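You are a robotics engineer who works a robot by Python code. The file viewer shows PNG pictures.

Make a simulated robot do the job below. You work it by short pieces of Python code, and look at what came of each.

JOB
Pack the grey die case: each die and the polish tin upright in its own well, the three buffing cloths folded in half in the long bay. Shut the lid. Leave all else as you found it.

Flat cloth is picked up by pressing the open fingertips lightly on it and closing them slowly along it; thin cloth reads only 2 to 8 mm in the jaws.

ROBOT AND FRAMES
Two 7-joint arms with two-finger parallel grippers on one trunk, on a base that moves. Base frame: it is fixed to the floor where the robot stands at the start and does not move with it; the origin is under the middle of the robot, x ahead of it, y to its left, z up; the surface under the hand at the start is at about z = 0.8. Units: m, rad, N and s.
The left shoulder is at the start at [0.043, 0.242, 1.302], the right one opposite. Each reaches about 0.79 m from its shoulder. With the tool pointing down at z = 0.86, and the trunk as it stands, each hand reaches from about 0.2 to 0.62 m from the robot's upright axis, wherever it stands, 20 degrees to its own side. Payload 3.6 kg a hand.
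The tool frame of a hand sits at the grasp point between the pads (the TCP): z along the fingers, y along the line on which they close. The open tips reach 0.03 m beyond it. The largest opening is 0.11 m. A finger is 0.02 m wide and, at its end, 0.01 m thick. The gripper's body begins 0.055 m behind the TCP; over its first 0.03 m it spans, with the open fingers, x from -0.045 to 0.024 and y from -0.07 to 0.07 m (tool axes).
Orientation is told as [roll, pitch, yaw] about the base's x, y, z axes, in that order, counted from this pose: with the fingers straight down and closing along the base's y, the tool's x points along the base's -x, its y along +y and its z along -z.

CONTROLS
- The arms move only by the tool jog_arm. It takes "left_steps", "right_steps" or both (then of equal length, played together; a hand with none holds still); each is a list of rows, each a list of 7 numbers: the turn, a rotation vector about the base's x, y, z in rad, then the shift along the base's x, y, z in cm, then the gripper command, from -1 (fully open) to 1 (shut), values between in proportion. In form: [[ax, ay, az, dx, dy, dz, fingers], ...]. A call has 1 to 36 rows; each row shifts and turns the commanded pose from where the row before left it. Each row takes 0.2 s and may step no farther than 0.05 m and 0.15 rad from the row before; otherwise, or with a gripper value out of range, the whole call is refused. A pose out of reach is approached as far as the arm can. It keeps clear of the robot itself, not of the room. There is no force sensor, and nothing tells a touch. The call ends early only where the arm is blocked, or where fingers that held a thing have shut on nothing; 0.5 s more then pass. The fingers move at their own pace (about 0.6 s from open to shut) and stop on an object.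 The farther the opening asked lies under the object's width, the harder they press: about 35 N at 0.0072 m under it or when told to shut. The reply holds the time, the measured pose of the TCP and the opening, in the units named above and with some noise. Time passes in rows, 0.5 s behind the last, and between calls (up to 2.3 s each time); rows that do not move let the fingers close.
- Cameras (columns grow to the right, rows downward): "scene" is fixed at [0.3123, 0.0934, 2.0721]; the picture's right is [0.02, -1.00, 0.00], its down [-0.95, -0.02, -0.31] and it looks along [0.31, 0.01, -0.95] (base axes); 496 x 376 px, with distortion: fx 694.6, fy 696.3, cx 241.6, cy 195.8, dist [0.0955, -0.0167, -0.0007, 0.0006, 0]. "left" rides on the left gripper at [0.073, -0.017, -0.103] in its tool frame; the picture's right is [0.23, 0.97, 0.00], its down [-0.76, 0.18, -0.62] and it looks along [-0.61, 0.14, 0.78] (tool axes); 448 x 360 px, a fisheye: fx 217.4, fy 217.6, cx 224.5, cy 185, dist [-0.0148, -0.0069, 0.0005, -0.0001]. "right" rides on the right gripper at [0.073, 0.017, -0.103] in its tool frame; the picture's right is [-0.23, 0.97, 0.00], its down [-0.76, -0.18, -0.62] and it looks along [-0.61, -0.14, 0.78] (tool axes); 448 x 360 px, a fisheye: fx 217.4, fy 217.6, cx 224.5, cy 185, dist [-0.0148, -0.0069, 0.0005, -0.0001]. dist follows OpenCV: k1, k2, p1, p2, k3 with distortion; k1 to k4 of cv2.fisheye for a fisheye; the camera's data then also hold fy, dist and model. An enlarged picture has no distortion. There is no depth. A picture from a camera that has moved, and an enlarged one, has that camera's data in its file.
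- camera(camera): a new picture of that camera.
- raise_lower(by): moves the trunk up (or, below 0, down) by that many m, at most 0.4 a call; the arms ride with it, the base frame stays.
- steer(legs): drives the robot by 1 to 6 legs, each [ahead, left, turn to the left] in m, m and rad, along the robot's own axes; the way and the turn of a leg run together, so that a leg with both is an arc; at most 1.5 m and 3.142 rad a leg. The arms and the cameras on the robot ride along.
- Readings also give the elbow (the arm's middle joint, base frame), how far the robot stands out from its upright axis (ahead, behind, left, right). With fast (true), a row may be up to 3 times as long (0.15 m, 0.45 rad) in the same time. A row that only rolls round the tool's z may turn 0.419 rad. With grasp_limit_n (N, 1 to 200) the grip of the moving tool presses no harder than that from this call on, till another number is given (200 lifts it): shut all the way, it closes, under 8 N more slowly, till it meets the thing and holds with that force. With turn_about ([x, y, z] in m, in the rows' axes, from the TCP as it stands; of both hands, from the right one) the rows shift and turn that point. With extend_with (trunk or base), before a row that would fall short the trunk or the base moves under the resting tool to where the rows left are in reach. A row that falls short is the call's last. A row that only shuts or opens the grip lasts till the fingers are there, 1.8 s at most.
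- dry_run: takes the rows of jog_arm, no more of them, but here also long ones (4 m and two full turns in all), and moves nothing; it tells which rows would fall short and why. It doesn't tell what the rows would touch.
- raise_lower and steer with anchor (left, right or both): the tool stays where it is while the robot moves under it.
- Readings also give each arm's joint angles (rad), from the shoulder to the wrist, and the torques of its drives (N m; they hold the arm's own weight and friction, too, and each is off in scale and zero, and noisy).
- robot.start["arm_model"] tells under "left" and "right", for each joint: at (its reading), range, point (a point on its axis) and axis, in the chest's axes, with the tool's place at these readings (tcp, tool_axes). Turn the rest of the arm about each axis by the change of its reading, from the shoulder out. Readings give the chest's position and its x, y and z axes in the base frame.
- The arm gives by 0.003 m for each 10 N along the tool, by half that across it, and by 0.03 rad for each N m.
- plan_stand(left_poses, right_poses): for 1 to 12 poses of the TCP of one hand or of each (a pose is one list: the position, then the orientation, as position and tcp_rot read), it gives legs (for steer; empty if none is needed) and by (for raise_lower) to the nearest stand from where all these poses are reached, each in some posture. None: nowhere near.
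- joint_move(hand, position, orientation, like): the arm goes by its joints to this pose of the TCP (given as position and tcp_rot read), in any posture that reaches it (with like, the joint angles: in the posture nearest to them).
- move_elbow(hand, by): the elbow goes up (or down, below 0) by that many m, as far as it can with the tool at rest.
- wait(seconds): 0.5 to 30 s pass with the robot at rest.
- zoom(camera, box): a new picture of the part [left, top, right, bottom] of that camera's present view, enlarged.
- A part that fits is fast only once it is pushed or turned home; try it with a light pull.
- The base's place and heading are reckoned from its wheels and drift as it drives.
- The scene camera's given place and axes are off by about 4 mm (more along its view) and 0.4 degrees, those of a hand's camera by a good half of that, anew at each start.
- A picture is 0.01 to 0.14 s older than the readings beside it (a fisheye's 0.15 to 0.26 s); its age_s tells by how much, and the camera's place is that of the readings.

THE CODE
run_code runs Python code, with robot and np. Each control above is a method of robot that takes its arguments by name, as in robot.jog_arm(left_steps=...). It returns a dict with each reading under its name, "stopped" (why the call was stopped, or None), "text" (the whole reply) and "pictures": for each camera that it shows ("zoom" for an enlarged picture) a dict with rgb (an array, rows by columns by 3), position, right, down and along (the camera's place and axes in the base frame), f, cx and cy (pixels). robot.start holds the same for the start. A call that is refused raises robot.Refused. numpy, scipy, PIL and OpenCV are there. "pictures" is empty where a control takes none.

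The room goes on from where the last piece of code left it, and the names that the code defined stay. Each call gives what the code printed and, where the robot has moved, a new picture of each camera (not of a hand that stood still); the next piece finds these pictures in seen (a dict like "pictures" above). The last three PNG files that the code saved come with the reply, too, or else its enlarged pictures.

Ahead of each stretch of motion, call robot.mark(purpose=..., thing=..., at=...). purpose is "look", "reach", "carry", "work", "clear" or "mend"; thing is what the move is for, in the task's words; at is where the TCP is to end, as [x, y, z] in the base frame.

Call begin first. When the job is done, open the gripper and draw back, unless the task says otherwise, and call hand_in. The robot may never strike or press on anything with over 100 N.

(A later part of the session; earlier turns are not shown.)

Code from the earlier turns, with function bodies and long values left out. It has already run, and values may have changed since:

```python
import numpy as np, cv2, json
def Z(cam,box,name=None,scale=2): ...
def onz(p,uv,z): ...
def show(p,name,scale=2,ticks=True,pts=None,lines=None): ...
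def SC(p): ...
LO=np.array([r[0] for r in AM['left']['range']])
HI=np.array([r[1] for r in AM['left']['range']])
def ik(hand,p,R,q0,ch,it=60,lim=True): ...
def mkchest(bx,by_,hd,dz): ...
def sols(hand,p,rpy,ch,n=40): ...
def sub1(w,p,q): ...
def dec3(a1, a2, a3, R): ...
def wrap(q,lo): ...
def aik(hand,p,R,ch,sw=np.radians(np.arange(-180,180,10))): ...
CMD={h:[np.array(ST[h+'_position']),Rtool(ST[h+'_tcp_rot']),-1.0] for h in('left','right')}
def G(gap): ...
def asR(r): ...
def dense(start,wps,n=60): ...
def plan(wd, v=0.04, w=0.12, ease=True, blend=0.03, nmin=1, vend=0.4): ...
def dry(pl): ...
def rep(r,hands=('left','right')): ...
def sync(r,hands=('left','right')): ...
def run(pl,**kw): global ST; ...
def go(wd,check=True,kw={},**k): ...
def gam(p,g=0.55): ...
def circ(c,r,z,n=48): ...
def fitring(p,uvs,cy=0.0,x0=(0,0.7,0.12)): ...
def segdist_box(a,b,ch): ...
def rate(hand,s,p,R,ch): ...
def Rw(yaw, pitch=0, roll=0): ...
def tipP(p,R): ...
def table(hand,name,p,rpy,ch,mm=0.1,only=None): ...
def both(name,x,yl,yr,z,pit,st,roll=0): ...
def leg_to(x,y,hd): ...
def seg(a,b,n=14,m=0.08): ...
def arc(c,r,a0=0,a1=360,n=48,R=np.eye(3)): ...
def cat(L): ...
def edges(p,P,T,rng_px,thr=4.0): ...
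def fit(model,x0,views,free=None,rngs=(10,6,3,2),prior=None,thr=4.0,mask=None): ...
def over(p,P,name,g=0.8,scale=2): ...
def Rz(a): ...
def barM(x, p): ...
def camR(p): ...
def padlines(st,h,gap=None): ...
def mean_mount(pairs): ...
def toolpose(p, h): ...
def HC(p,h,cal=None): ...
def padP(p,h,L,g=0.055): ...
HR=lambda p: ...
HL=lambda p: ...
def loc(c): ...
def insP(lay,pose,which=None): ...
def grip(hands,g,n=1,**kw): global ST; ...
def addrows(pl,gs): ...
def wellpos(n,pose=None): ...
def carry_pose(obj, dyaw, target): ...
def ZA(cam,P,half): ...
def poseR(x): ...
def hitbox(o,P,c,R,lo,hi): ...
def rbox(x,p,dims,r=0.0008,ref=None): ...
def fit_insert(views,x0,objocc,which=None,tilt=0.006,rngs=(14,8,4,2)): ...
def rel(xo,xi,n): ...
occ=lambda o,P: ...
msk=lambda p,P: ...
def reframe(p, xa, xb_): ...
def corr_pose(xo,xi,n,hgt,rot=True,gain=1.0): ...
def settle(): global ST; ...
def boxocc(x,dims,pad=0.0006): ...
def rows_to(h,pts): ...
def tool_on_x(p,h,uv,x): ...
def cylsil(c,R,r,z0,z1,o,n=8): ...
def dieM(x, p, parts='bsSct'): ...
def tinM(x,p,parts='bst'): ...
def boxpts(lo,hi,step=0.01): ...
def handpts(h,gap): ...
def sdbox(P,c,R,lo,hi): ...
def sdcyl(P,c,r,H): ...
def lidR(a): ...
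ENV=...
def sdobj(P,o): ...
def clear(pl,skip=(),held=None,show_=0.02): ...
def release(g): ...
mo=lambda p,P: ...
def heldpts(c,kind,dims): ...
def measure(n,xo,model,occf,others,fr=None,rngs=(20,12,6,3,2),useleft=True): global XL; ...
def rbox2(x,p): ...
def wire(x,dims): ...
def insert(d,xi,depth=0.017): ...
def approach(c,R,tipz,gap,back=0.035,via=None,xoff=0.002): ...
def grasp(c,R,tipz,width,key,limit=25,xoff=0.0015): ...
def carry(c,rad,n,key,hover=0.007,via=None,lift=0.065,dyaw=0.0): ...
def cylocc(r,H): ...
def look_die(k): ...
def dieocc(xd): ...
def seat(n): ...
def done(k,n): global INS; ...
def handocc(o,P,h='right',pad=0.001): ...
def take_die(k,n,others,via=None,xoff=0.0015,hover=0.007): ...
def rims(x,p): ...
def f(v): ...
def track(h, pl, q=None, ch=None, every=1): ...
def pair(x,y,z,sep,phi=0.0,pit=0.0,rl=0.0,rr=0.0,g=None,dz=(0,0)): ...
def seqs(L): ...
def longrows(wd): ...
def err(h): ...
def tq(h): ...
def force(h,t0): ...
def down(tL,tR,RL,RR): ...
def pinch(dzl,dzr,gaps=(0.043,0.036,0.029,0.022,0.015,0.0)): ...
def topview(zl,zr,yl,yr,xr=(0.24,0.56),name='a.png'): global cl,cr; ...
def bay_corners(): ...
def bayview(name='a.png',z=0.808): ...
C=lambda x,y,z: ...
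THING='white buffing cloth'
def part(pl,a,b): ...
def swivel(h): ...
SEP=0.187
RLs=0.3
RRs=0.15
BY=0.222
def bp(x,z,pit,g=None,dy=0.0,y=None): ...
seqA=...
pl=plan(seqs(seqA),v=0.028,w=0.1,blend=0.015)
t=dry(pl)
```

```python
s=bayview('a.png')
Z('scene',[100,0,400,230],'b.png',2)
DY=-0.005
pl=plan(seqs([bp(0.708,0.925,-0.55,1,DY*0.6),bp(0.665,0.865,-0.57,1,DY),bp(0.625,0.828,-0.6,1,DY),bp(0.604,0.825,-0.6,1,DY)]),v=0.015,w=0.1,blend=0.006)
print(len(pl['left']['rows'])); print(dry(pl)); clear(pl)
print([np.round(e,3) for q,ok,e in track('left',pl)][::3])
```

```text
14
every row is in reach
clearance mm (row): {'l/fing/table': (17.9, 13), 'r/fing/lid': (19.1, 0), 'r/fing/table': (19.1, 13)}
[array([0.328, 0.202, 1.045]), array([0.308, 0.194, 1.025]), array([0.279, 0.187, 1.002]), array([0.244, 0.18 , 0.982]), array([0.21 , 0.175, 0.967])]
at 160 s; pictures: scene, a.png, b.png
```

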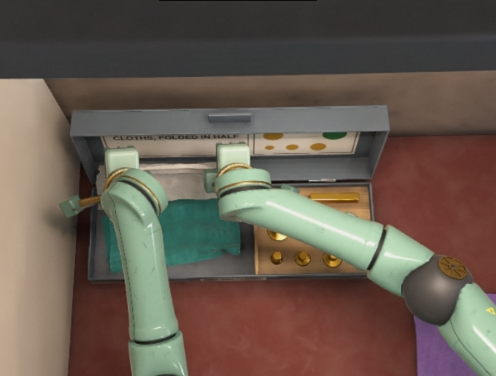

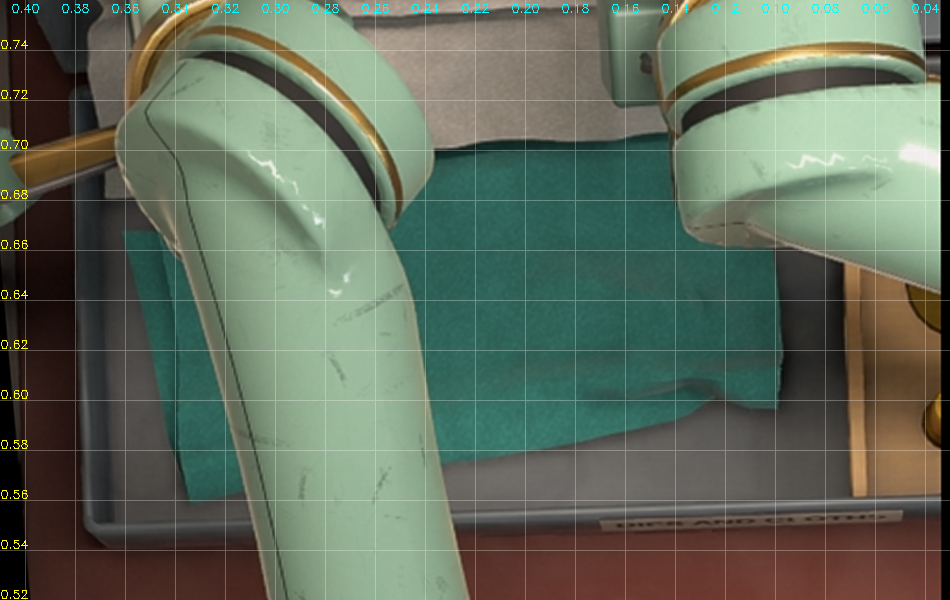

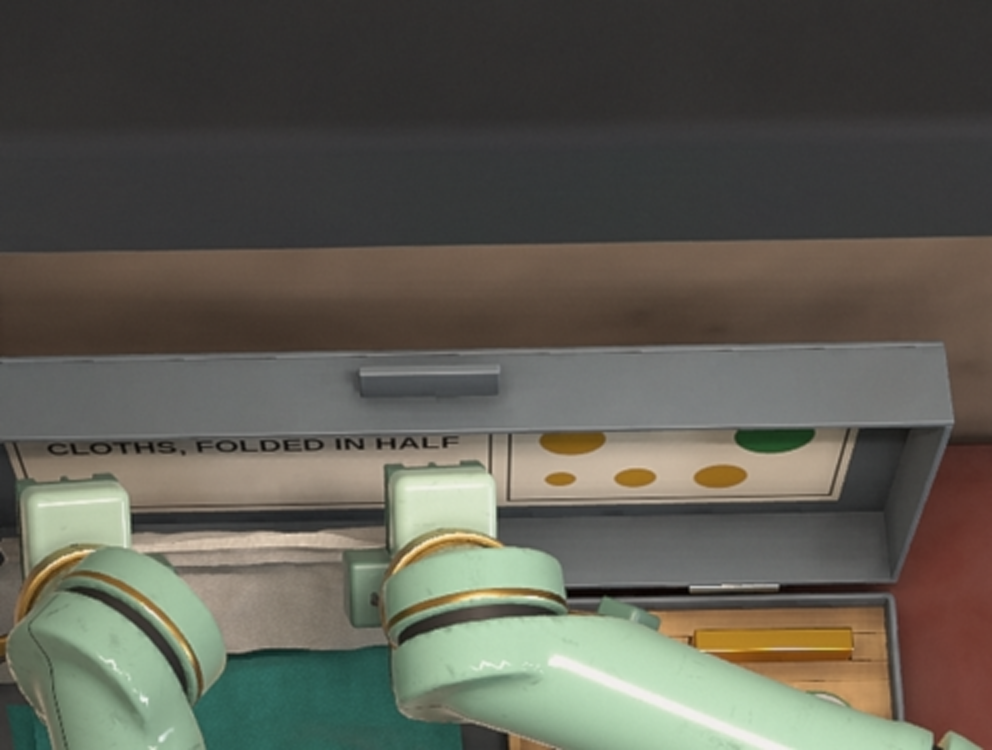

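```python
robot.mark(purpose='carry',thing='white buffing cloth',at=list(map(float,pl['left']['P'][-1])))
PLW=pl
r=run(part(pl,0,7)); settle()
s=bayview('a.png')
cl=HL(Z('left',[0,0,448,360],'b.png')); cr=HR(Z('right',[0,0,448,360],'c.png'))
```

```text
t 161.8 stopped None base [0.1207, -0.099, 0.258] chest [0.1518, -0.0912, 1.263] out [0.65, 0.31, 0.33, 0.3]
  left [0.6538, 0.3016, 0.8982] [0.581, 0.251, -1.372] gap 0.0022 q [0.586, -0.01, -0.063, 1.349, 2.505, 1.497, 1.072] elb [0.279, 0.1871, 1.0021] | cmd err mm [ 0.1 -1.1 -0.9]
  right [0.665, 0.1196, 0.8989] [-0.569, -0.126, 1.693] gap 0.0024 q [1.075, -0.157, -1.297, 0.916, 0.784, -1.391, 0.145] elb [0.462, -0.18, 1.101] | cmd err mm [ 0.3 -0.5 -1. ]
at 162 s; pictures: scene, right, left, a.png, b.png, c.png
```

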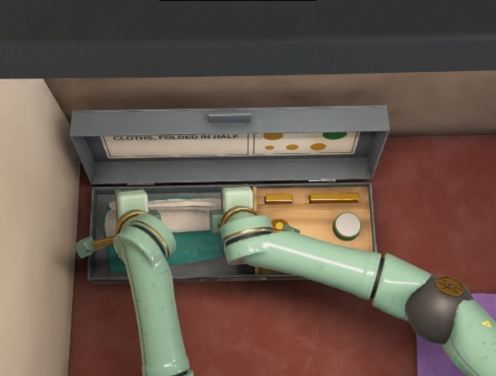

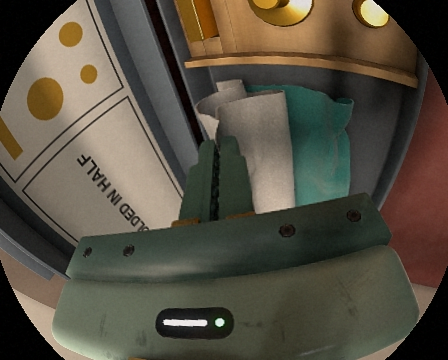

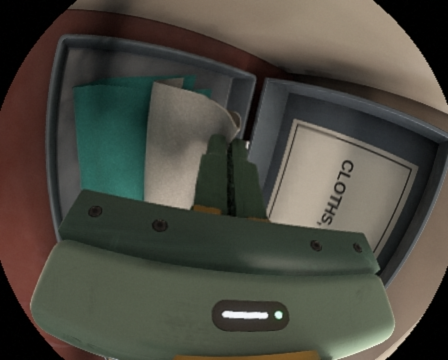

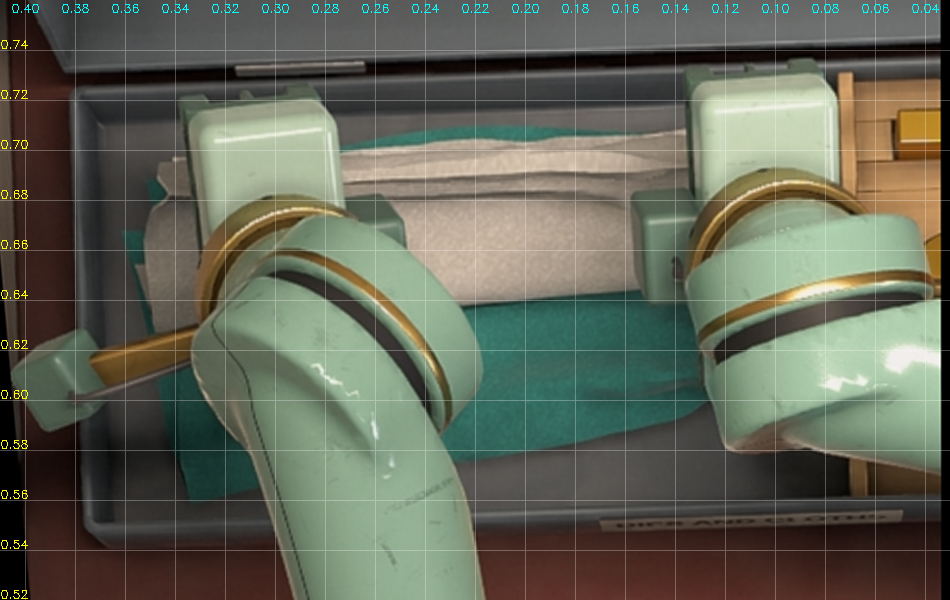

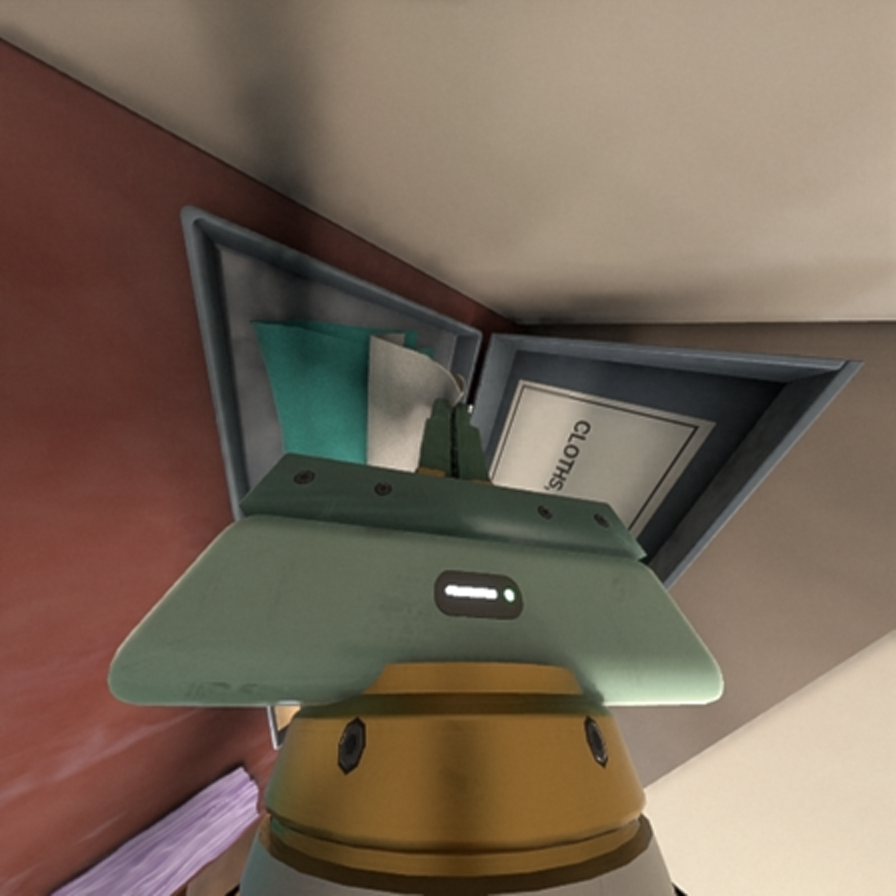

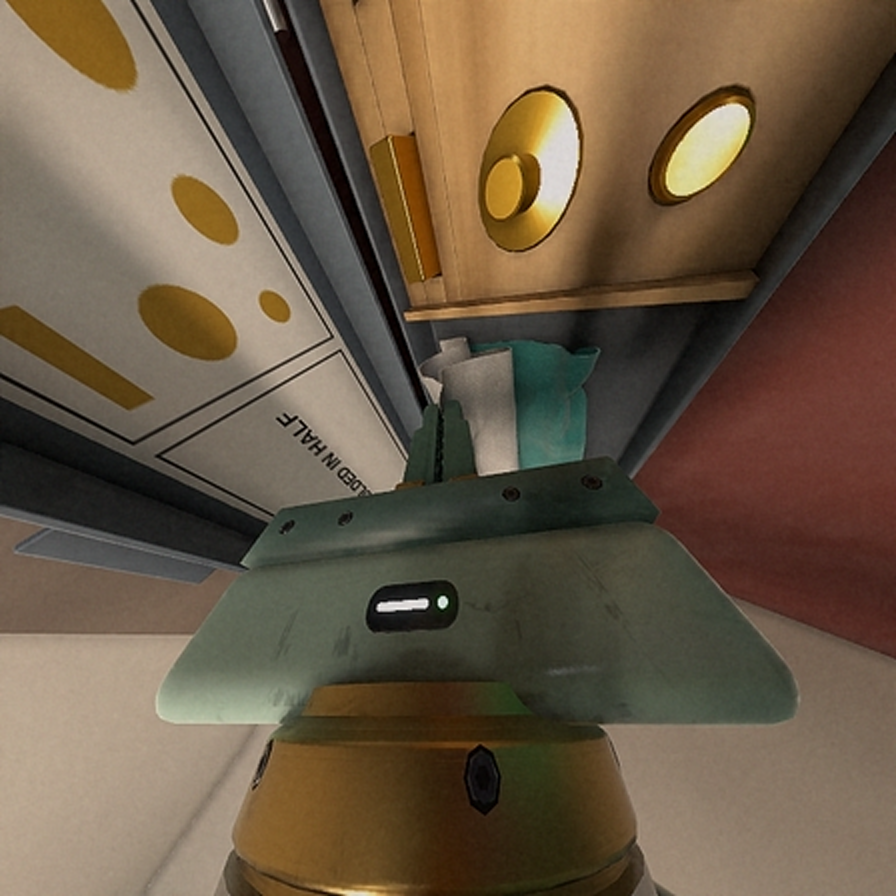

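```python
cl=HL(Z('left',[130,60,270,172],'a.png',2)); cr=HR(Z('right',[180,65,320,177],'b.png',2))
s=SC(Z('scene',[85,175,275,285],'c.png',2))
```

```text
at 162 s; pictures: a.png, b.png, c.png
```

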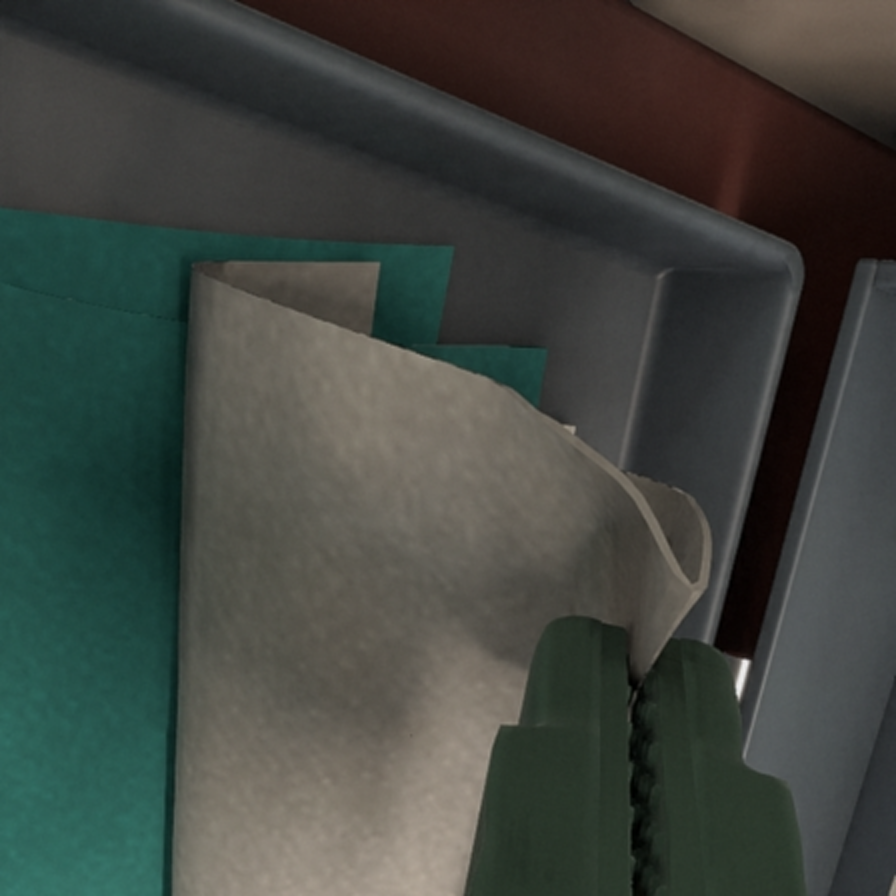

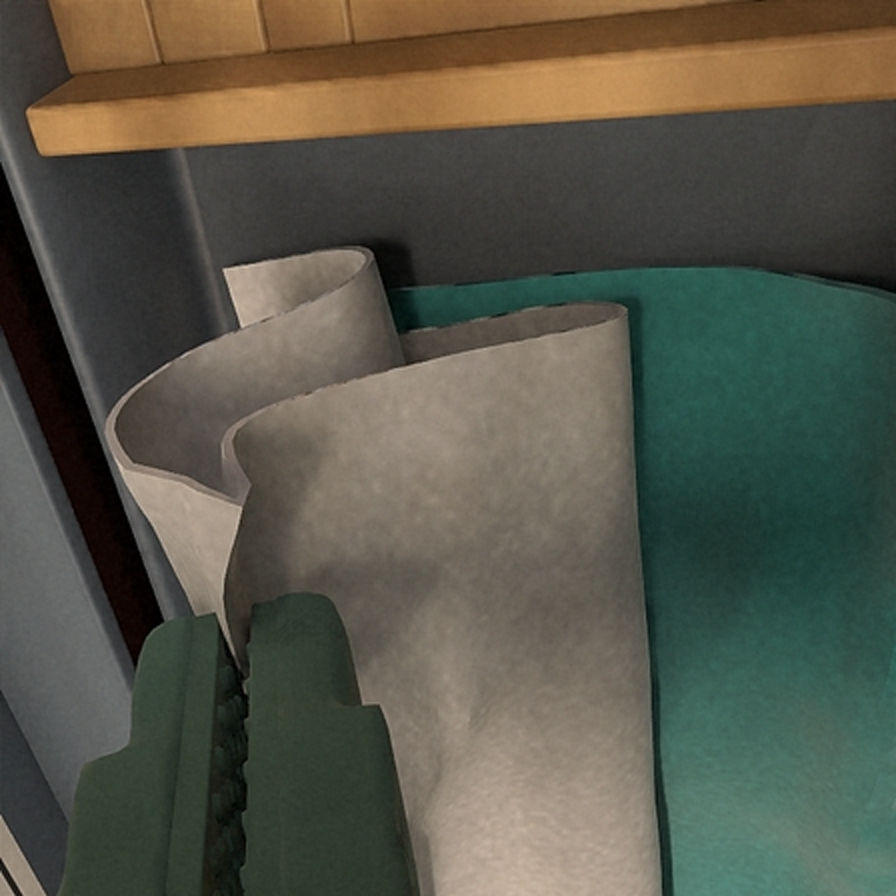

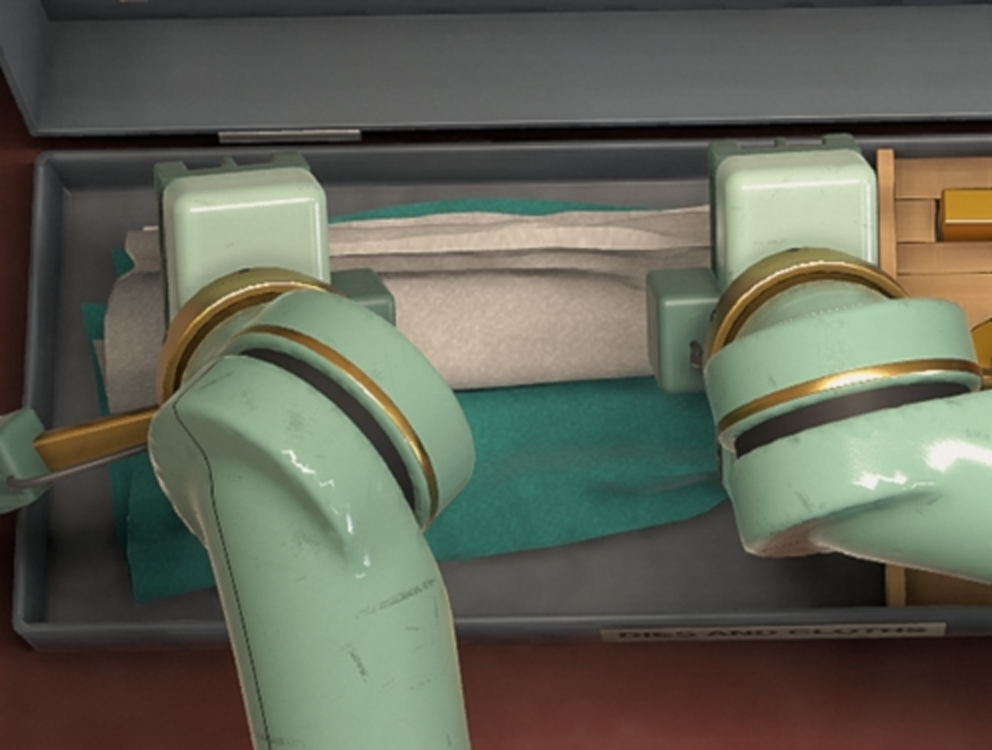

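```python
print(cl['rgb'].shape)
for n,c,uv,z in [('L near hem',cl,(380,263),0.809),('L far hem',cl,(575,428),0.809),('L bulge',cl,(193,265),0.815),('teal bl',cl,(453,247),0.805),('teal tl',cl,(546,350),0.807),('R far hem',cr,(223,268),0.806),('R near edge',cr,(400,333),0.809),('R bulge',cr,(628,310),0.815),('R far bulge',cr,(372,255),0.815)]:
    print(n,np.round(onz(c,np.array(uv)/2,z),4))
```

```text
(448, 448, 3)
L near hem [0.6559 0.3577 0.809 ]
L far hem [0.6963 0.343  0.809 ]
L bulge [0.6274 0.3492 0.815 ]
teal bl [0.6692 0.3638 0.805 ]
teal tl [0.6885 0.3537 0.807 ]
R far hem [0.722 0.106 0.806]
R near edge [0.6898 0.113  0.809 ]
R bulge [0.6532 0.1046 0.815 ]
R far bulge [0.6896 0.099  0.815 ]
at 162 s; pictures: none, as the robot has not moved
```

```python
pl=plan(seqs([bp(0.63,0.846,-0.52,1,DY),bp(0.586,0.833,-0.38,1,DY)]),v=0.014,w=0.06,blend=0.006)
print(len(pl['left']['rows'])); print(dry(pl)); clear(pl)
print([(np.round(e,3),np.round(q,2),ok) for q,ok,e in track('left',pl)][-1])
print(ENV.keys())
# release and withdrawal test
sv={h:list(CMD[h]) for h in CMD}
for h in pl: CMD[h]=[pl[h]['P'][-1],pl[h]['Q'][-1],G(0.016)]
p2=plan(seqs([bp(0.583,0.85,-0.38,G(0.016),DY),bp(0.57,0.885,-0.38,G(0.016),DY)]),v=0.02); clear(p2); print(dry(addrows(pl,p2)) if False else '')
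for h in sv: CMD[h]=sv[h]
```

```text
8
every row is in reach
clearance mm (row): {'l/fing/case': (14.9, 7), 'r/fing/case': (19.7, 7)}
(array([0.226, 0.194, 0.975]), array([ 0.41,  0.06, -0.1 ,  1.54,  2.44,  1.74,  0.95]), True)
dict_keys(['lid', 'back', 'wall', 'table', 'case', 'insert'])
clearance mm (row): {'l/fing/case': (8.4, 0), 'r/fing/case': (12.9, 0)}

at 162 s; pictures: scene
```

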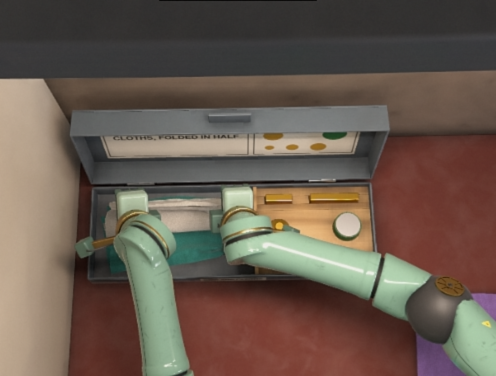

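```python
robot.mark(purpose='carry',thing='white buffing cloth',at=list(map(float,pl['left']['P'][-1])))
r=run(pl); settle()
s=bayview('a.png')
cl=HL(Z('left',[130,50,330,210],'b.png',2)); cr=HR(Z('right',[120,50,320,210],'c.png',2))
```

```text
t 164.5 stopped None base [0.1207, -0.0991, 0.258] chest [0.1515, -0.0913, 1.2639] out [0.57, 0.31, 0.34, 0.3]
  left [0.572, 0.2983, 0.8587] [0.398, 0.275, -1.419] gap 0.0022 q [0.403, 0.059, -0.103, 1.543, 2.443, 1.737, 0.96] elb [0.2252, 0.1939, 0.9751] | cmd err mm [-0.3 -1.1 -0.9]
  right [0.5837, 0.1164, 0.8593] [-0.386, -0.138, 1.665] gap 0.0024 q [0.948, -0.133, -1.299, 1.082, 0.892, -1.545, 0.264] elb [0.4428, -0.193, 1.069] | cmd err mm [ 0.2 -0.5 -1.2]
at 165 s; pictures: scene, right, left, a.png, b.png, c.png
```

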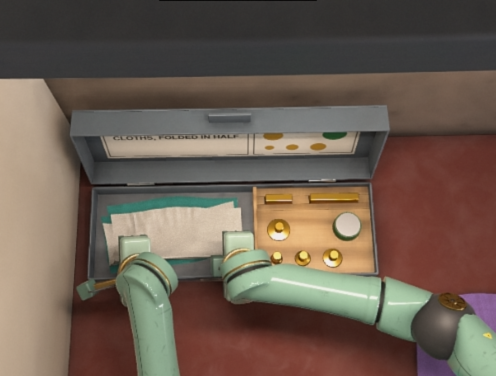

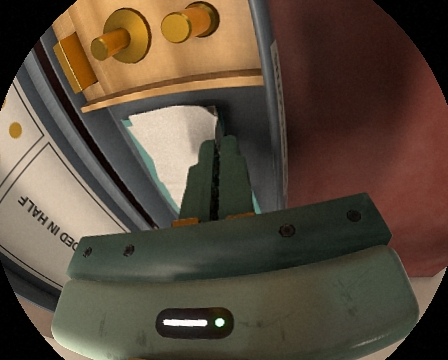

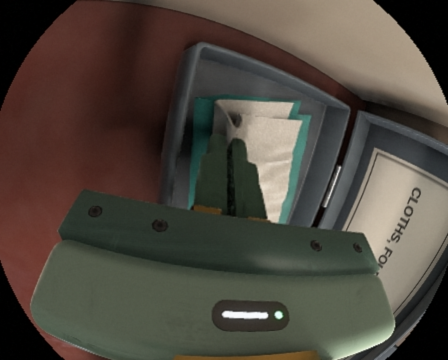

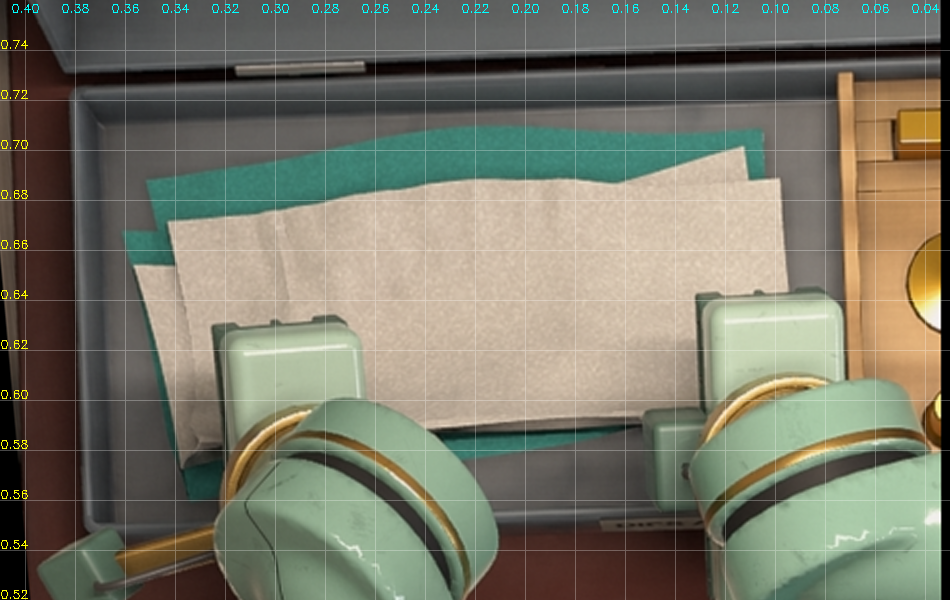

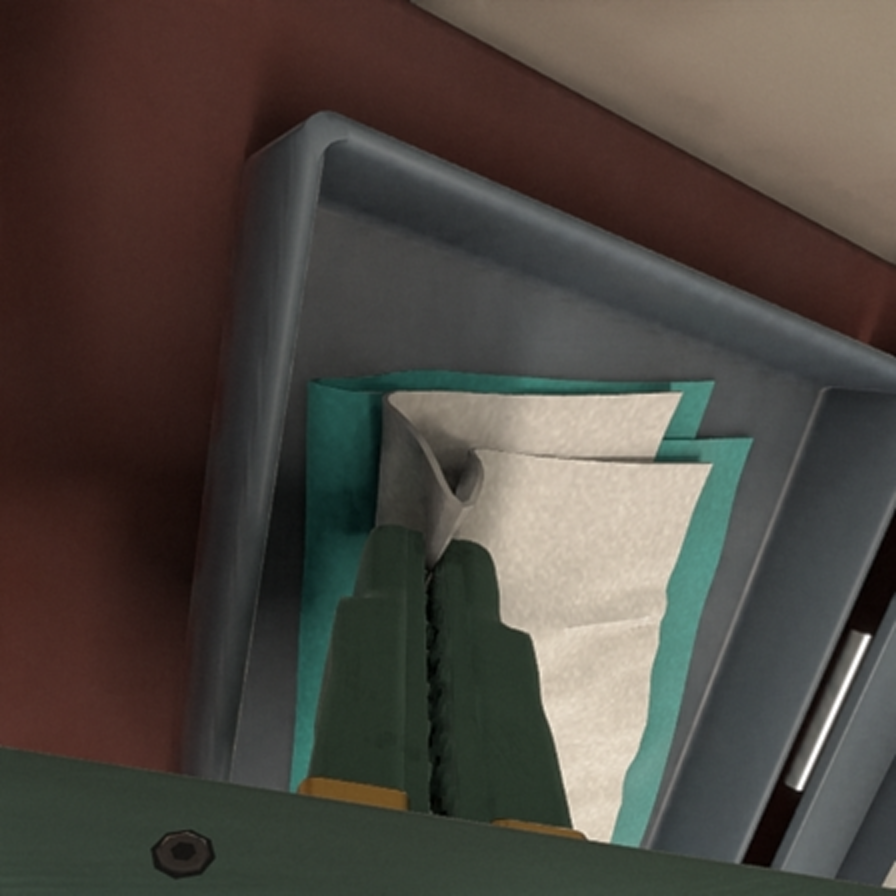

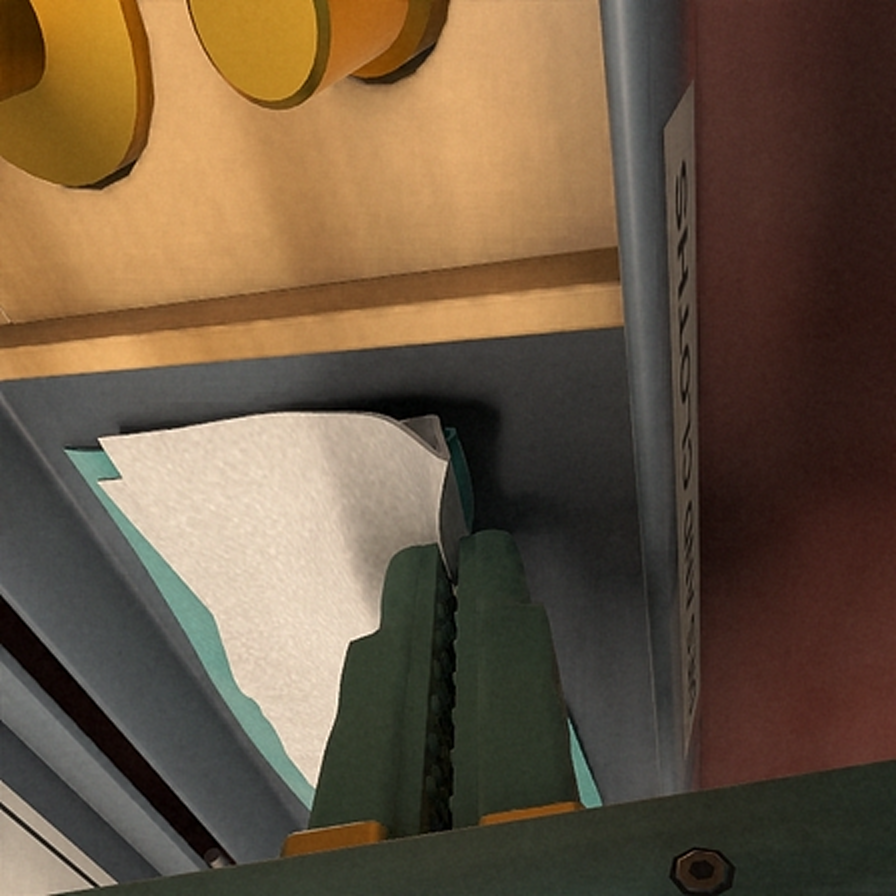

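```python
for st in [(0.12,-0.10,-0.5),(0.12,-0.10,-0.75),(0.08,-0.15,-0.35),(0.08,-0.15,-0.55),(0.06,-0.2,-0.26),(0.04,-0.2,-0.26),(0.04,-0.2,-0.45),(0.02,-0.2,-0.1),(0.06,-0.2,0.0)]:
    print(st)
    ch=mkchest(*st,-0.04)
    for nm,z,x,pit in[('pinch',0.80,0.41,0.0),('lift',0.96,0.43,0.0),('lift-p',0.96,0.47,-0.3)]:
        w=pair(x,-0.338,z,0.19,0.02,pit,0.3,0.15)
        for h in w: table(h,h[0]+' '+nm,w[h][0],w[h][1],ch)
```

```text
(0.12, -0.1, -0.5)
  l pinch    {'-p': ((30, 1.2), (130, 0.8)), '+p': ((30, 2.1), (35, 2.2)), '+n': ((70, 2.9), (70, 2.9))} 
  r pinch    {'-p': ((-10, -1.1), (130, -0.8)), '+p': ((-10, 0.1), (20, 0.7)), '+n': ((60, 1.4), (130, 2.0))} 
  l lift     {'-p': ((65, 1.7), (145, 0.7)), '+n': ((75, 2.8), (80, 2.9))} 
  r lift     {'-p': ((45, -0.1), (130, -0.8)), '+n': ((60, 1.3), (130, 1.8))} 
  l lift-p   {'-p': ((80, 1.7), (145, 1.0)), '+n': ((130, -2.9), (145, -2.9))} 
  r lift-p   {'-p': ((15, -0.4), (130, -0.7)), '+p': ((15, 0.4), (20, 0.6)), '+n': ((55, 1.4), (130, 2.2))} 
(0.12, -0.1, -0.75)
  l pinch    {'-p': ((35, 1.5), (130, 1.0)), '+p': ((35, 2.2), (40, 2.4)), '+n': ((95, -2.9), (130, -2.7))} 
  r pinch    {'-p': ((-5, -1.1), (130, -1.1)), '+p': ((-5, 0.3), (15, 0.6)), '+n': ((55, 1.2), (130, 1.6))} 
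  l lift     {'-p': ((70, 1.8), (145, 0.8)), '+n': ((105, -2.9), (145, -2.9))} 
  r lift     {'-p': ((35, -0.2), (140, -1.1)), '+n': ((60, 1.2), (140, 1.5))} 
  l lift-p   {'-p': ((80, 2.0), (145, 1.2)), '+n': ((105, -2.9), (145, -2.6))} 
  r lift-p   {'-p': ((-5, -0.8), (140, -1.1)), '+p': ((-5, 0.1), (15, 0.6)), '+n': ((55, 1.3), (140, 1.7))} 
(0.08, -0.15, -0.35)
  l pinch    {'-p': ((25, 1.0), (130, 0.7)), '+p': ((25, 1.8), (40, 2.1)), '+n': ((75, 2.8), (85, 2.9))} 
  r pinch    {'-p': ((-10, -0.9), (130, -0.6)), '+p': ((-10, 0.3), (20, 0.8)), '+n': ((60, 1.5), (130, 2.2))} 
  l lift     {'-p': ((70, 1.4), (145, 0.5)), '+n': ((75, 2.5), (95, 2.9))} 
  r lift     {'-p': ((45, 0.1), (130, -0.6)), '+n': ((60, 1.5), (130, 2.0))} 
  l lift-p   {'-p': ((75, 1.6), (145, 0.9)), '+n': ((90, 2.8), (95, 2.9))} 
  r lift-p   {'-p': ((15, -0.3), (130, -0.4)), '+p': ((15, 0.6), (20, 0.7)), '+n': ((60, 1.6), (130, 2.4))} 
(0.08, -0.15, -0.55)
  l pinch    {'-p': ((35, 1.2), (130, 0.9)), '+p': ((35, 2.0), (40, 2.1)), '+n': ((75, 2.9), (130, -2.9))} 
  r pinch    {'-p': ((-5, -0.9), (130, -0.8)), '+p': ((-5, 0.5), (15, 0.8)), '+n': ((60, 1.5), (130, 1.9))} 
  l lift     {'-p': ((70, 1.6), (145, 0.6)), '+n': ((75, 2.7), (80, 2.8))} 
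  r lift     {'-p': ((40, -0.0), (140, -0.9)), '+n': ((60, 1.4), (140, 1.8))} 
  l lift-p   {'-p': ((80, 1.7), (145, 1.0)), '+n': ((125, -2.9), (145, -2.8))} 
  r lift-p   {'-p': ((-5, -0.6), (135, -0.7)), '+p': ((-5, 0.2), (20, 0.8)), '+n': ((60, 1.6), (135, 2.2))} 
(0.06, -0.2, -0.26)
  l pinch    {'-p': ((30, 0.9), (130, 0.6)), '+p': ((30, 1.7), (40, 2.0)), '+n': ((80, 2.7), (95, 2.9))} 
  r pinch    {'-p': ((-5, -0.7), (130, -0.4)), '+p': ((-5, 0.5), (15, 0.9)), '+n': ((60, 1.7), (130, 2.4))} 
  l lift     {'-p': ((70, 1.4), (145, 0.4)), '+n': ((80, 2.5), (110, 2.9))} 
  r lift     {'-p': ((40, 0.3), (130, -0.5)), '+n': ((60, 1.6), (130, 2.2))} 
  l lift-p   {'-p': ((75, 1.5), (145, 0.8)), '+n': ((95, 2.8), (100, 2.9))} 
  r lift-p   {'-p': ((15, -0.2), (130, -0.1)), '+p': ((15, 0.7), (25, 1.0)), '+n': ((65, 1.8), (130, 2.7))} 
(0.04, -0.2, -0.26)
  l pinch    {'-p': ((20, 0.8), (130, 0.6)), '+p': ((20, 1.5), (40, 1.9)), '+n': ((80, 2.6), (100, 2.9))} 
  r pinch    {'-p': ((-10, -0.8), (130, -0.5)), '+p': ((-10, 0.5), (15, 0.9)), '+n': ((60, 1.7), (130, 2.3))} 
  l lift     {'-p': ((70, 1.3), (145, 0.4)), '+n': ((80, 2.5), (145, 2.9))} 
  r lift     {'-p': ((40, 0.2), (135, -0.6)), '+n': ((60, 1.6), (135, 2.1))} 
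  l lift-p   {'-p': ((75, 1.3), (145, 0.7)), '+n': ((95, 2.8), (105, 2.9))} 
  r lift-p   {'-p': ((5, -0.3), (130, -0.2)), '+p': ((5, 0.5), (20, 0.9)), '+n': ((65, 1.8), (130, 2.6))} 
(0.04, -0.2, -0.45)
  l pinch    {'-p': ((35, 1.0), (130, 0.7)), '+p': ((35, 1.8), (45, 2.1)), '+n': ((80, 2.8), (85, 2.9))} 
  r pinch    {'-p': ((-5, -0.8), (130, -0.7)), '+p': ((-5, 0.6), (15, 0.9)), '+n': ((60, 1.6), (130, 2.0))} 
  l lift     {'-p': ((70, 1.5), (140, 0.6)), '+n': ((80, 2.6), (95, 2.8))} 
  r lift     {'-p': ((35, 0.1), (140, -0.8)), '+n': ((60, 1.5), (140, 1.9))} 
  l lift-p   {'-p': ((80, 1.5), (140, 0.9)), '+n': ((95, 2.9), (95, 2.9))} 
  r lift-p   {'-p': ((-5, -0.6), (140, -0.6)), '+p': ((-5, 0.4), (20, 0.9)), '+n': ((60, 1.7), (140, 2.3))} 
(0.02, -0.2, -0.1)
  l pinch    {'-p': ((15, 0.4), (130, 0.3)), '+p': ((15, 1.5), (40, 1.9)), '+n': ((75, 2.4), (130, 2.8))} 
  r pinch    {'-p': ((-10, -0.8), (130, -0.4)), '+p': ((-10, 0.5), (15, 0.9)), '+n': ((60, 1.7), (130, 2.4))} 
  l lift     {'-p': ((65, 1.1), (145, 0.2)), '+n': ((80, 2.3), (145, 2.6))} 
  r lift     {'-p': ((40, 0.3), (125, -0.4)), '+n': ((60, 1.6), (125, 2.2))} 
  l lift-p   {'-p': ((65, 1.1), (145, 0.5)), '+n': ((90, 2.5), (125, 2.9))} 
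  r lift-p   {'-p': ((15, -0.2), (125, -0.1)), '+p': ((15, 0.7), (25, 1.0)), '+n': ((65, 1.8), (125, 2.6))} 
(0.06, -0.2, 0.0)
  l pinch    {'-p': ((25, 0.5), (110, 0.5)), '+p': ((25, 1.7), (40, 1.9)), '+n': ((75, 2.5), (110, 2.8))} 
  r pinch    {'-p': ((-10, -0.8), (125, -0.1)), '+p': ((-10, 0.4), (20, 1.0)), '+n': ((70, 1.9), (125, 2.7))} 
  l lift     {'-p': ((65, 1.2), (130, 0.4)), '+n': ((80, 2.3), (130, 2.7))} 
  r lift     {'-p': ((45, 0.4), (120, -0.2)), '+n': ((60, 1.7), (120, 2.4))} 
  l lift-p   {'-p': ((70, 1.1), (130, 0.7)), '+n': ((90, 2.5), (115, 2.9))} 
  r lift-p   {'-p': ((25, 0.0), (115, 0.0)), '+p': ((25, 0.9), (30, 1.1)), '+n': ((70, 2.0), (115, 2.7))}
at 165 s; pictures: none, as the robot has not moved
```

```python
print(LO,HI)
def win(hand,p,R,ch,key,mm=0.1):
    o=aik(hand,p,R,ch,np.radians(np.arange(-40,120,5))); out=[]
    for s in o:
        k=('+' if s['q'][5]>0 else '-')+('p' if s['q'][4]>0 else 'n')
        if k!=key or s['m']<=mm or s['e'][2]<0.92 or s['q'][0]<-0.6: continue
        b,w=rate(hand,s,p,R,ch)
        if b>0 and w>0: out.append(s['sw'])
    return (min(out),max(out)) if out else None
import itertools
for st in itertools.product([-0.08,-0.04,0.0,0.04],[-0.12,-0.2],[-0.5,-0.25,0.0,0.2]):
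    ch=mkchest(*st,-0.04); o=[]
    for nm,z,x,pit in[('pinch',0.80,0.41,0.0),('mid',0.87,0.42,-0.1),('lift',0.945,0.44,-0.2),('lift-p',0.945,0.47,-0.5)]:
        w=pair(x,-0.338,z,0.19,0.02,pit,0.3,0.15)
        o.append((win('left',*w['left'][:2],ch,'+p'),win('right',*w['right'][:2],ch,'-p')))
    print(st,'L',[a for a,b in o],'R',[b for a,b in o])
```

```text
[-1.1519 -0.4014 -2.5656  0.0349 -2.8623 -2.8623 -3.002 ] [2.9671 2.5656 2.5656 2.5133 2.8623 2.8623 3.002 ]
(-0.08, -0.12, -0.5) L [(-10, 35), (-5, 45), None, (-5, 65)] R [None, (-5, 115), (-5, 115), (-10, 115)]
(-0.08, -0.12, -0.25) L [None, (30, 35), (25, 50), (25, 60)] R [(-35, 115), (-25, 115), (-25, 115), (-25, 115)]
(-0.08, -0.12, 0.0) L [None, None, None, None] R [(-40, 115), (-35, 115), (-35, 115), (-35, 115)]
(-0.08, -0.12, 0.2) L [None, None, None, None] R [(-40, 115), (-40, 115), (20, 110), (-40, 110)]
(-0.08, -0.2, -0.5) L [(-15, 40), (50, 50), None, (-10, 70)] R [None, (10, 115), (10, 115), (5, 115)]
(-0.08, -0.2, -0.25) L [(0, 35), (0, 45), (55, 55), (5, 65)] R [(-20, 115), (-15, 115), (-15, 115), (-15, 115)]
(-0.08, -0.2, 0.0) L [None, None, (45, 45), (35, 55)] R [(-30, 115), (-25, 115), (-25, 115), (-25, 115)]
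(-0.08, -0.2, 0.2) L [None, None, None, None] R [(-35, 115), (-30, 115), (20, 115), (-30, 115)]
(-0.04, -0.12, -0.5) L [(-5, 35), (45, 50), None, (0, 70)] R [(-15, 115), (-10, 115), (-10, 115), (-10, 115)]
(-0.04, -0.12, -0.25) L [None, (20, 40), (50, 55), (20, 60)] R [(-30, 115), (-25, 115), (-20, 115), (-20, 115)]
(-0.04, -0.12, 0.0) L [None, None, None, None] R [(-35, 115), (-30, 115), (20, 115), (-30, 115)]
(-0.04, -0.12, 0.2) L [None, None, None, None] R [(-40, 115), (-40, 115), (25, 105), (-40, 105)]
(-0.04, -0.2, -0.5) L [(-10, 45), (55, 55), None, (-5, 75)] R [(0, 115), (0, 115), (5, 115), (0, 115)]
(-0.04, -0.2, -0.25) L [(0, 40), (40, 50), None, (5, 65)] R [(-20, 115), (-15, 115), (-15, 115), (-15, 115)]
(-0.04, -0.2, 0.0) L [None, (30, 40), (40, 50), (25, 60)] R [(-25, 115), (-25, 115), (20, 115), (-20, 115)]
(-0.04, -0.2, 0.2) L [None, None, None, None] R [(-25, 115), (-25, 115), (25, 110), (-25, 110)]
(0.0, -0.12, -0.5) L [(0, 40), (50, 50), None, None] R [(-15, 115), (-10, 115), (-10, 115), (-10, 115)]
(0.0, -0.12, -0.25) L [(25, 30), (25, 45), None, (55, 65)] R [(-25, 115), (-20, 115), (15, 115), (-20, 115)]
(0.0, -0.12, 0.0) L [None, None, None, None] R [(-30, 115), (-30, 115), (25, 115), (-25, 115)]
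(0.0, -0.12, 0.2) L [None, None, None, None] R [(-35, 115), (15, 115), (30, 115), (-35, 115)]
(0.0, -0.2, -0.5) L [(35, 45), None, None, None] R [(-5, 115), (-5, 115), (0, 115), (-5, 115)]
(0.0, -0.2, -0.25) L [(5, 40), (50, 50), None, (70, 70)] R [(-15, 115), (-10, 115), (10, 115), (-10, 115)]
(0.0, -0.2, 0.0) L [(35, 35), (25, 45), (55, 55), (25, 65)] R [(-15, 115), (0, 115), (25, 115), (-15, 115)]
(0.0, -0.2, 0.2) L [None, None, None, None] R [(-15, 115), (15, 115), (30, 110), (-15, 110)]
(0.04, -0.12, -0.5) L [(20, 40), None, None, None] R [(-15, 115), (-15, 115), (5, 115), (-10, 115)]
(0.04, -0.12, -0.25) L [(25, 35), (45, 45), None, (70, 70)] R [(-20, 115), (-20, 115), (20, 115), (-15, 115)]
(0.04, -0.12, 0.0) L [None, None, None, None] R [(-20, 115), (15, 115), (30, 110), (-20, 110)]
(0.04, -0.12, 0.2) L [None, None, None, None] R [(-15, 115), (20, 110), (35, 115), (-10, 115)]
(0.04, -0.2, -0.5) L [(40, 45), None, None, None] R [(-5, 115), (-5, 115), (0, 115), (0, 115)]
(0.04, -0.2, -0.25) L [(20, 40), (55, 55), None, None] R [(-10, 115), (-10, 115), (20, 115), (-10, 115)]
(0.04, -0.2, 0.0) L [(30, 35), (45, 50), None, (65, 70)] R [(-10, 115), (10, 115), (30, 115), (-10, 115)]
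(0.04, -0.2, 0.2) L [None, None, None, None] R [(-10, 115), (15, 115), (35, 105), None]
at 165 s; pictures: none, as the robot has not moved
```

```python
for st in [(0.0,-0.2,-0.25),(0.0,-0.2,-0.1),(0.04,-0.2,-0.2),(0.0,-0.15,-0.3),(-0.03,-0.18,-0.25)]:
  for dz in (-0.04,0.0):
    for rl in (0.3,0.15,0.0):
        ch=mkchest(*st,dz); o=[]
        for nm,z,x,pit in[('pinch',0.80,0.41,0.0),('mid',0.87,0.42,-0.2),('lift',0.945,0.44,-0.4),('lift-p',0.955,0.47,-0.55)]:
            w=pair(x,-0.338,z,0.19,0.02,pit,rl,0.15)
            o.append((win('left',*w['left'][:2],ch,'+p'),win('right',*w['right'][:2],ch,'-p')))
        print(st,dz,rl,'L',[a for a,b in o],'R',[b and b[0] for a,b in o])
```

```text
(0.0, -0.2, -0.25) -0.04 0.3 L [(5, 40), (50, 55), None, (75, 75)] R [-15, -10, -10, -10]
(0.0, -0.2, -0.25) -0.04 0.15 L [(0, 35), (30, 50), (60, 60), (5, 70)] R [-15, -10, -10, -10]
(0.0, -0.2, -0.25) -0.04 0.0 L [(0, 25), (0, 40), (40, 55), (5, 60)] R [-15, -10, -10, -10]
(0.0, -0.2, -0.25) 0.0 0.3 L [(5, 35), (10, 50), (60, 65), (10, 70)] R [-15, -10, -10, -10]
(0.0, -0.2, -0.25) 0.0 0.15 L [(0, 25), (5, 45), (5, 60), (5, 65)] R [-15, -10, -10, -10]
(0.0, -0.2, -0.25) 0.0 0.0 L [(0, 20), (0, 35), (5, 50), (5, 60)] R [-15, -10, -10, -10]
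(0.0, -0.2, -0.1) -0.04 0.3 L [(15, 35), (40, 50), (65, 65), (65, 70)] R [-15, -10, -10, -10]
(0.0, -0.2, -0.1) -0.04 0.15 L [(10, 30), (10, 45), (50, 60), (10, 65)] R [-15, -10, -10, -10]
(0.0, -0.2, -0.1) -0.04 0.0 L [(5, 20), (5, 35), (10, 50), (10, 55)] R [-15, -10, -10, -10]
(0.0, -0.2, -0.1) 0.0 0.3 L [(25, 30), (20, 45), (20, 60), (20, 65)] R [-15, -10, -10, -10]
(0.0, -0.2, -0.1) 0.0 0.15 L [(15, 25), (10, 40), (15, 55), (15, 60)] R [-15, -10, -10, -10]
(0.0, -0.2, -0.1) 0.0 0.0 L [(5, 15), (5, 30), (10, 45), (10, 55)] R [-15, -10, -10, -10]
(0.04, -0.2, -0.2) -0.04 0.3 L [(10, 40), (55, 55), None, None] R [-10, -5, -10, -10]
(0.04, -0.2, -0.2) -0.04 0.15 L [(5, 35), (40, 50), (65, 65), (65, 70)] R [-10, -5, -10, -10]
(0.04, -0.2, -0.2) -0.04 0.0 L [(0, 25), (5, 40), (50, 55), (5, 65)] R [-10, -5, -10, -10]
(0.04, -0.2, -0.2) 0.0 0.3 L [(10, 35), (10, 50), (65, 65), (65, 70)] R [-10, -5, -5, -5]
(0.04, -0.2, -0.2) 0.0 0.15 L [(5, 30), (10, 45), (50, 60), (10, 65)] R [-10, -5, -5, -5]
(0.04, -0.2, -0.2) 0.0 0.0 L [(5, 20), (5, 35), (5, 55), (5, 60)] R [-10, -5, -5, -5]
(0.0, -0.15, -0.3) -0.04 0.3 L [(10, 35), (45, 50), None, (75, 75)] R [-20, -15, -15, -15]
(0.0, -0.15, -0.3) -0.04 0.15 L [(5, 30), (5, 45), (60, 60), (10, 65)] R [-20, -15, -15, -15]
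(0.0, -0.15, -0.3) -0.04 0.0 L [(0, 25), (5, 40), (5, 55), (5, 60)] R [-20, -15, -15, -15]
(0.0, -0.15, -0.3) 0.0 0.3 L [(15, 30), (10, 45), (55, 60), (15, 70)] R [-25, -15, -15, -15]
(0.0, -0.15, -0.3) 0.0 0.15 L [(5, 25), (5, 40), (10, 55), (10, 65)] R [-25, -15, -15, -15]
(0.0, -0.15, -0.3) 0.0 0.0 L [(0, 15), (5, 35), (5, 50), (5, 60)] R [-25, -15, -15, -15]
(-0.03, -0.18, -0.25) -0.04 0.3 L [(5, 35), (40, 50), (65, 65), (10, 70)] R [-20, -15, -15, -15]
(-0.03, -0.18, -0.25) -0.04 0.15 L [(0, 30), (5, 45), (50, 60), (5, 65)] R [-20, -15, -15, -15]
(-0.03, -0.18, -0.25) -0.04 0.0 L [(0, 20), (0, 35), (5, 50), (5, 55)] R [-20, -15, -15, -15]
(-0.03, -0.18, -0.25) 0.0 0.3 L [(10, 30), (10, 45), (10, 60), (10, 65)] R [-25, -15, -15, -15]
(-0.03, -0.18, -0.25) 0.0 0.15 L [(0, 25), (5, 40), (5, 55), (5, 60)] R [-25, -15, -15, -15]
(-0.03, -0.18, -0.25) 0.0 0.0 L [(0, 15), (0, 30), (5, 45), (5, 55)] R [-25, -15, -15, -15]
at 165 s; pictures: none, as the robot has not moved
```

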